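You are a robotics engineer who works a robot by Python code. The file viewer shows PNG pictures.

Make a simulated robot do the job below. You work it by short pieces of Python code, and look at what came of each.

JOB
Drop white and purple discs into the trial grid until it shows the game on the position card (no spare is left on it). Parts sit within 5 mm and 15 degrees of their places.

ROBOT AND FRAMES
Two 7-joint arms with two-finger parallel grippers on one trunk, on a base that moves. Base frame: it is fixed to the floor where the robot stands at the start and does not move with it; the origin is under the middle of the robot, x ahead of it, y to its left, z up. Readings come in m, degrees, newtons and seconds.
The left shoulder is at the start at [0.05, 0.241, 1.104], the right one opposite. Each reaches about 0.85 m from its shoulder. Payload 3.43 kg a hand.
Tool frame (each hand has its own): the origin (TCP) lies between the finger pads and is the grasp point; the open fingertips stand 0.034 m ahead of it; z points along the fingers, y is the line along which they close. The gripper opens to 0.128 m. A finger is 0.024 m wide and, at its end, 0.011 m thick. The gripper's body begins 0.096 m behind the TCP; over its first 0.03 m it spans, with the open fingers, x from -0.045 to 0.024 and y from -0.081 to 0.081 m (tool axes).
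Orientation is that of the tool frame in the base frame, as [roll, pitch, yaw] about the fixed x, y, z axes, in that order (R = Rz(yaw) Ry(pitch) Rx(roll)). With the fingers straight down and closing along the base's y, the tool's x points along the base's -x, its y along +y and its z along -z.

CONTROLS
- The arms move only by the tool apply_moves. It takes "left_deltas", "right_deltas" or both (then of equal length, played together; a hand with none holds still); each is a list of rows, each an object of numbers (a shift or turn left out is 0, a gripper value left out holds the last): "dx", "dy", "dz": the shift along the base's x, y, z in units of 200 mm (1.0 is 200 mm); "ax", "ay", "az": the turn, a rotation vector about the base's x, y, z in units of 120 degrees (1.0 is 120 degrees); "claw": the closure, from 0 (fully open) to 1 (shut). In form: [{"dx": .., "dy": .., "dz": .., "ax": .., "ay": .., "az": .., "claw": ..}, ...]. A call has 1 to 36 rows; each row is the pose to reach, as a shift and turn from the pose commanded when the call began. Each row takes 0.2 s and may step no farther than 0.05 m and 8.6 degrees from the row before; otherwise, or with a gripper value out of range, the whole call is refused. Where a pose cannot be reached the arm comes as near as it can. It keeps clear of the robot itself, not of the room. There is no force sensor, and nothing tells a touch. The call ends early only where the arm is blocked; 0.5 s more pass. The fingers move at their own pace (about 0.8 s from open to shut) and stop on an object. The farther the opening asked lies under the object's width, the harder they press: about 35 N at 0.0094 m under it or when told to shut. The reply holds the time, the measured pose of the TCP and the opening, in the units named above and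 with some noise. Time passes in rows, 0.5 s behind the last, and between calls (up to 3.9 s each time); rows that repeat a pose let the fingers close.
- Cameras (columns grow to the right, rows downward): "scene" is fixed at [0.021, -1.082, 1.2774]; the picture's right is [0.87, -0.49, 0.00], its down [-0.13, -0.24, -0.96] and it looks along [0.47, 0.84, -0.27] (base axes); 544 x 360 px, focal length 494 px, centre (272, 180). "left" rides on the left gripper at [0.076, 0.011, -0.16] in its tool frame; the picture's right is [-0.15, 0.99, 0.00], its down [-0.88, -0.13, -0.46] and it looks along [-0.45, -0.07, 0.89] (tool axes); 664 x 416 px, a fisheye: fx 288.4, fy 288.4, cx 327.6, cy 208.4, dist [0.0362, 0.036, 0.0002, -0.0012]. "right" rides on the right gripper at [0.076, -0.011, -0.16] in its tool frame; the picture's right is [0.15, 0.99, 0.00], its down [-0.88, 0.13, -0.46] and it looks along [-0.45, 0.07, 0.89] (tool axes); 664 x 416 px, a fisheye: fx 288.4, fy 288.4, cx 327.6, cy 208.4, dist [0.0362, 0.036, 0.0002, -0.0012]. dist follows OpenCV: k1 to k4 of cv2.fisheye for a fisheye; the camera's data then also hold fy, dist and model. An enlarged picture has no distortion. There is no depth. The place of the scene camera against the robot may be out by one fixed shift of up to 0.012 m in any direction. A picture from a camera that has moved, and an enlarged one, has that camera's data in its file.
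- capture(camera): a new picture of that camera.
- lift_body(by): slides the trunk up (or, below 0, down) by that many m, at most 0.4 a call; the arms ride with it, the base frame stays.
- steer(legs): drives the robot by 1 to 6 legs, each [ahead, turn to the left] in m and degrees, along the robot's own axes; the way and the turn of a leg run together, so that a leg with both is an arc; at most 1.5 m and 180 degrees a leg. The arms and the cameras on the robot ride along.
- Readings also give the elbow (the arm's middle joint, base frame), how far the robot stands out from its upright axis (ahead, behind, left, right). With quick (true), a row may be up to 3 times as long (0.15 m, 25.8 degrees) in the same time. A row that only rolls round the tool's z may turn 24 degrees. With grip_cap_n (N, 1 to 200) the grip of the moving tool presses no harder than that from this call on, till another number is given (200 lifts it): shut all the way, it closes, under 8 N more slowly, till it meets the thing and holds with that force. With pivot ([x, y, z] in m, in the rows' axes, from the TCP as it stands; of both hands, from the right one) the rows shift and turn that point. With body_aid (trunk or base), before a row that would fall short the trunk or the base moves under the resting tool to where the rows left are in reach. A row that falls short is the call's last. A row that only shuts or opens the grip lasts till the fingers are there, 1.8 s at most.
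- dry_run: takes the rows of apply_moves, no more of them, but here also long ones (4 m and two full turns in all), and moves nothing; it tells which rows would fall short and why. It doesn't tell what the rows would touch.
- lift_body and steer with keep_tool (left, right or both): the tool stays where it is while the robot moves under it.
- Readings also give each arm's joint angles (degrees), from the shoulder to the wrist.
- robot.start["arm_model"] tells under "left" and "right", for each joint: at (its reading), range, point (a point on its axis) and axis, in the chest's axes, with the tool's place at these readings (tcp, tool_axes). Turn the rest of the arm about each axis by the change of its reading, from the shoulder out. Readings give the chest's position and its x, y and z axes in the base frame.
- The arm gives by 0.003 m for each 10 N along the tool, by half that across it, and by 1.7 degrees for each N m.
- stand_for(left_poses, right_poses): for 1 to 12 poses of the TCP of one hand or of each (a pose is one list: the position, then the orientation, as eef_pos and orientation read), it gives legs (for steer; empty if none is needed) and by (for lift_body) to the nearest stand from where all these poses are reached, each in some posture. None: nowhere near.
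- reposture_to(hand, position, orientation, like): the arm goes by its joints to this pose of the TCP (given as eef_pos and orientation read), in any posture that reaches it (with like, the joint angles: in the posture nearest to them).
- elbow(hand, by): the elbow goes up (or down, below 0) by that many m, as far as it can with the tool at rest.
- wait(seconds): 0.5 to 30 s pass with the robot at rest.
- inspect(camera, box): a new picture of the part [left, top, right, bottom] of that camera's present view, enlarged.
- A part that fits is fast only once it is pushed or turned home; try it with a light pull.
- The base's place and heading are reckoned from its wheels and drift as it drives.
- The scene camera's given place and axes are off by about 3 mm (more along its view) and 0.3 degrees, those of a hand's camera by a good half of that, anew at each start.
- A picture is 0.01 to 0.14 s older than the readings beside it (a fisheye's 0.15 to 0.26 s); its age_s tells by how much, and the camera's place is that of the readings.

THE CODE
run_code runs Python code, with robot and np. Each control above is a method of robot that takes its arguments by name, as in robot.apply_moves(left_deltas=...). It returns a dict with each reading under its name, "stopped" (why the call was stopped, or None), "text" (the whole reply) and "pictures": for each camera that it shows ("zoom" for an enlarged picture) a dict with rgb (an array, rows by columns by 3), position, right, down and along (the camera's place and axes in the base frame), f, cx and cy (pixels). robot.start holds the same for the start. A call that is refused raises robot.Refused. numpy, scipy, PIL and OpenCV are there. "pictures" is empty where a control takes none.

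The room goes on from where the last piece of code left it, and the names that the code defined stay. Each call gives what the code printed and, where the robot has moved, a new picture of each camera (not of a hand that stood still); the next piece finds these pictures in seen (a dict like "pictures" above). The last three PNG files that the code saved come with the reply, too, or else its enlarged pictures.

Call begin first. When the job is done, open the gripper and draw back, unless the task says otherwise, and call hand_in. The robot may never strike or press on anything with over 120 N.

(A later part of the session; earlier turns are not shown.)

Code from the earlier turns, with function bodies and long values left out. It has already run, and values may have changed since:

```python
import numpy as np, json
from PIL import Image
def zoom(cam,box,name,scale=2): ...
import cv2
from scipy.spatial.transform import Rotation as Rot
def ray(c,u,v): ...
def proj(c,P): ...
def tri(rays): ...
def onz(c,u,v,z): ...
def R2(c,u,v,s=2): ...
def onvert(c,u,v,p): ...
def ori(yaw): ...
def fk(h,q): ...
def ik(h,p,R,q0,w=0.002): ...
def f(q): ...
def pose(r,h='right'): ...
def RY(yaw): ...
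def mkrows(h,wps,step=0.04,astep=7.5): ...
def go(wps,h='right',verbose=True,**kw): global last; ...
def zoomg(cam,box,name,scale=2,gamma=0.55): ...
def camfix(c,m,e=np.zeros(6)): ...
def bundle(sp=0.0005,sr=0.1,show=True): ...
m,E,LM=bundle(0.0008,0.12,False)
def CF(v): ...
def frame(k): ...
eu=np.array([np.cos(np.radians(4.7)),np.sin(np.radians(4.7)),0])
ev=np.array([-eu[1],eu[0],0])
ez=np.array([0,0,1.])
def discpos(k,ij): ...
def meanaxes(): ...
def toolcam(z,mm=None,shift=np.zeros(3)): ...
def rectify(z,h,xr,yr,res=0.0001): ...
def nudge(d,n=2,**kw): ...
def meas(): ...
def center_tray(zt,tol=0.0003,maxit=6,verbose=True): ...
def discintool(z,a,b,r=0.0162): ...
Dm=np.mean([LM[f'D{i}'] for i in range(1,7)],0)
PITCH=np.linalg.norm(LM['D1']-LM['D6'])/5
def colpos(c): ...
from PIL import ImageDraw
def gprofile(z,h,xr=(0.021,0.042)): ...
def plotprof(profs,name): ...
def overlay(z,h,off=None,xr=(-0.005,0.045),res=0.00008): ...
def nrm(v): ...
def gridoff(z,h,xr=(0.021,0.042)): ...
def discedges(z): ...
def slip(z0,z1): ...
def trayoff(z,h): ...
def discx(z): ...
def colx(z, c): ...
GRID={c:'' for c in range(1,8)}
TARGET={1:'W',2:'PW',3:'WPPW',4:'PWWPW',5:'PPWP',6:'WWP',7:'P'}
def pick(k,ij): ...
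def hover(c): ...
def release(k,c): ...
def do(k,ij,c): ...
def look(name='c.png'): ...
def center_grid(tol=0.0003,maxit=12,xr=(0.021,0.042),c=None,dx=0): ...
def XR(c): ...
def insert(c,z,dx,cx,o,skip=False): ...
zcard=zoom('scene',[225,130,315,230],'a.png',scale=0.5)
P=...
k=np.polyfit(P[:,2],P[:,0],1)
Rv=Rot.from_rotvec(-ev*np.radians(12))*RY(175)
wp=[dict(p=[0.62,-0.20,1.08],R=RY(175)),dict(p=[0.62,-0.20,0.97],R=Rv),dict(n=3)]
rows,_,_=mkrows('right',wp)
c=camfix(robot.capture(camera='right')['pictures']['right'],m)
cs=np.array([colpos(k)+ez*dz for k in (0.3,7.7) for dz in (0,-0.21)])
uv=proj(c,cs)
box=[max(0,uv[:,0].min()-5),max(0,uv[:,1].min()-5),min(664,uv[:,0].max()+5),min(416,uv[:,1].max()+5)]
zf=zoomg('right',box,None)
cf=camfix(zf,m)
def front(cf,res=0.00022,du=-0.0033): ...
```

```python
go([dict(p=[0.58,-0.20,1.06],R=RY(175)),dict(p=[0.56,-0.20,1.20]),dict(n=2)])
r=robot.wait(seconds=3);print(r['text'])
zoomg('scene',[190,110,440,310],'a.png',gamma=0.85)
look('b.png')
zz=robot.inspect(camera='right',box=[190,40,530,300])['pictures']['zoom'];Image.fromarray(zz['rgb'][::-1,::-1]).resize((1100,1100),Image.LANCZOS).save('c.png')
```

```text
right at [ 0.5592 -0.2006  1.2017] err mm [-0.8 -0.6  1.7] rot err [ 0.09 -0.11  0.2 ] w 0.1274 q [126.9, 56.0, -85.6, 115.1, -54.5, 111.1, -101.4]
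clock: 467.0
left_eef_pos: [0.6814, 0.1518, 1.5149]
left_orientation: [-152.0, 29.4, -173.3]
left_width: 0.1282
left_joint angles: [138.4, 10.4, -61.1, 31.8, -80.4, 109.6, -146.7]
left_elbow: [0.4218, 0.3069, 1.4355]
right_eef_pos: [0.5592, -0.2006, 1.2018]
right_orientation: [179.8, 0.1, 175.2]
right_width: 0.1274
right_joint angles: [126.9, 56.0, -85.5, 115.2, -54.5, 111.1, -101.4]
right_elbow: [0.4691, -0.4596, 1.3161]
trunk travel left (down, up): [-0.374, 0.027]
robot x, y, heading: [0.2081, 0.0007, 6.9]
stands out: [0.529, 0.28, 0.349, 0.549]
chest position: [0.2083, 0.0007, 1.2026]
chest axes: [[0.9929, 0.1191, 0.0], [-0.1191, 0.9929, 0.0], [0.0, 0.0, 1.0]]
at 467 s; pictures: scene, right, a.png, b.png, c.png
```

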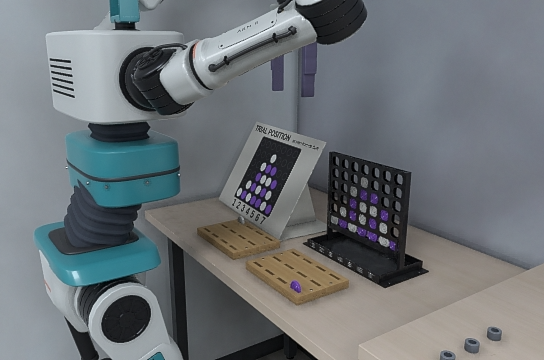

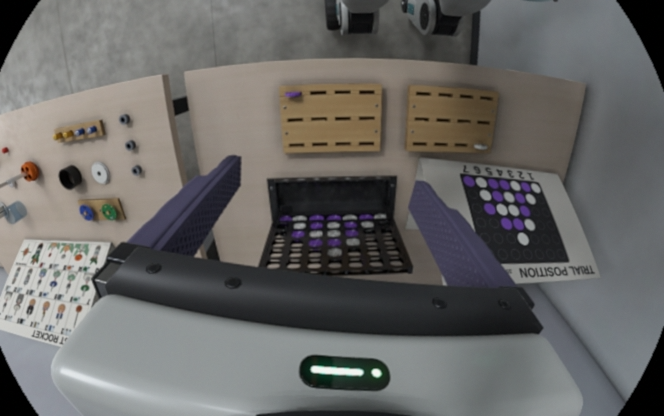

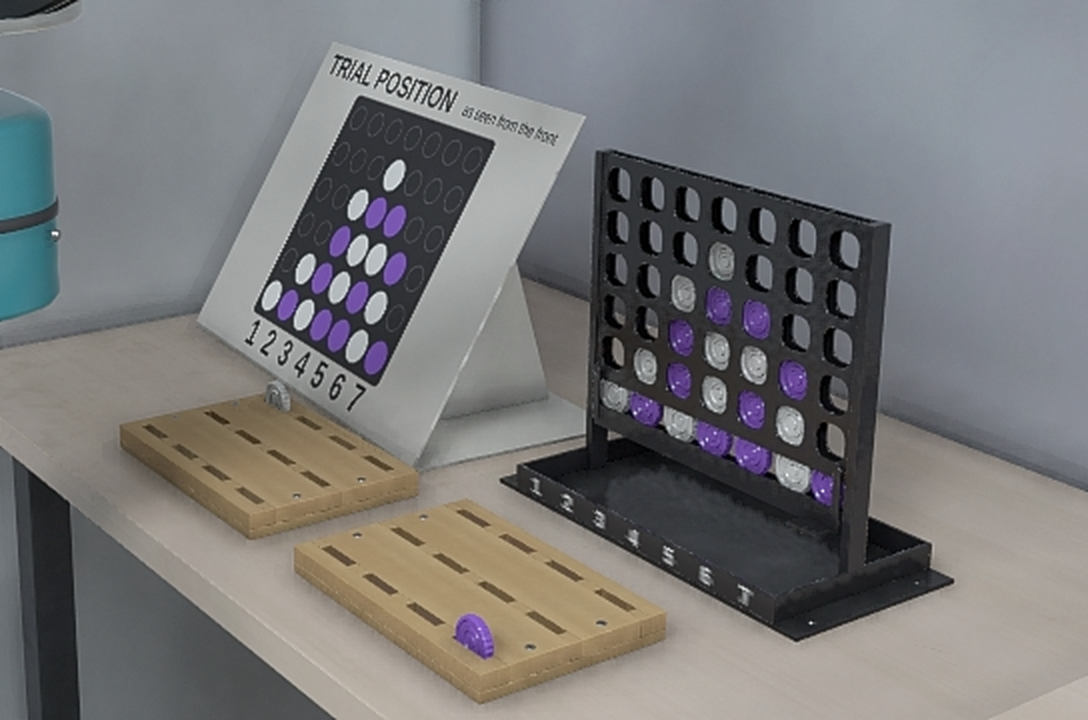

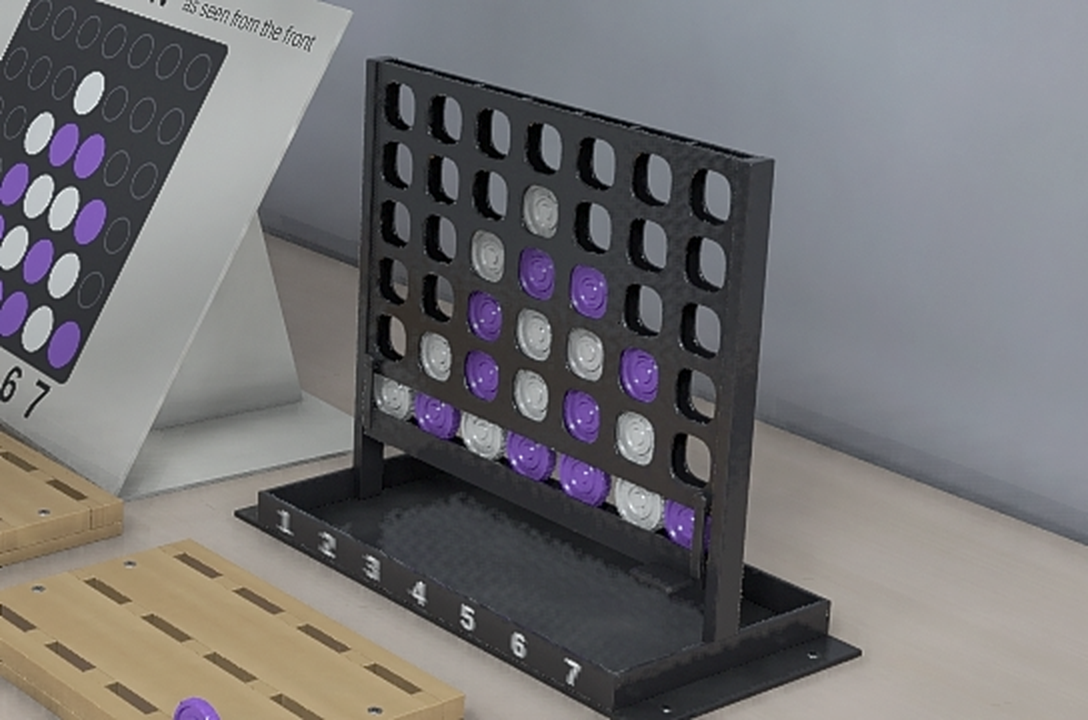

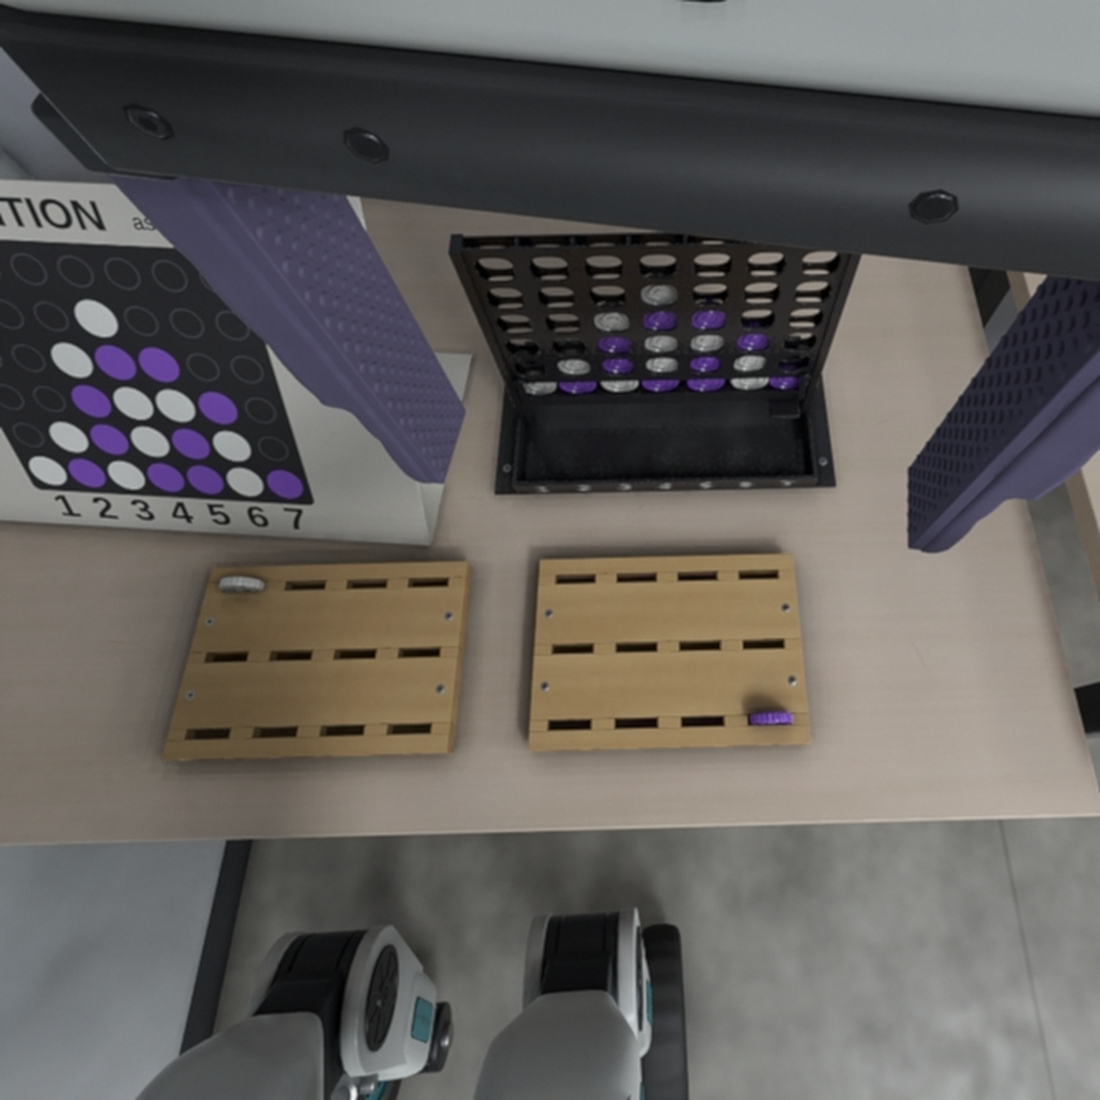

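Request:
hand_in()

```text
Handed in.
```

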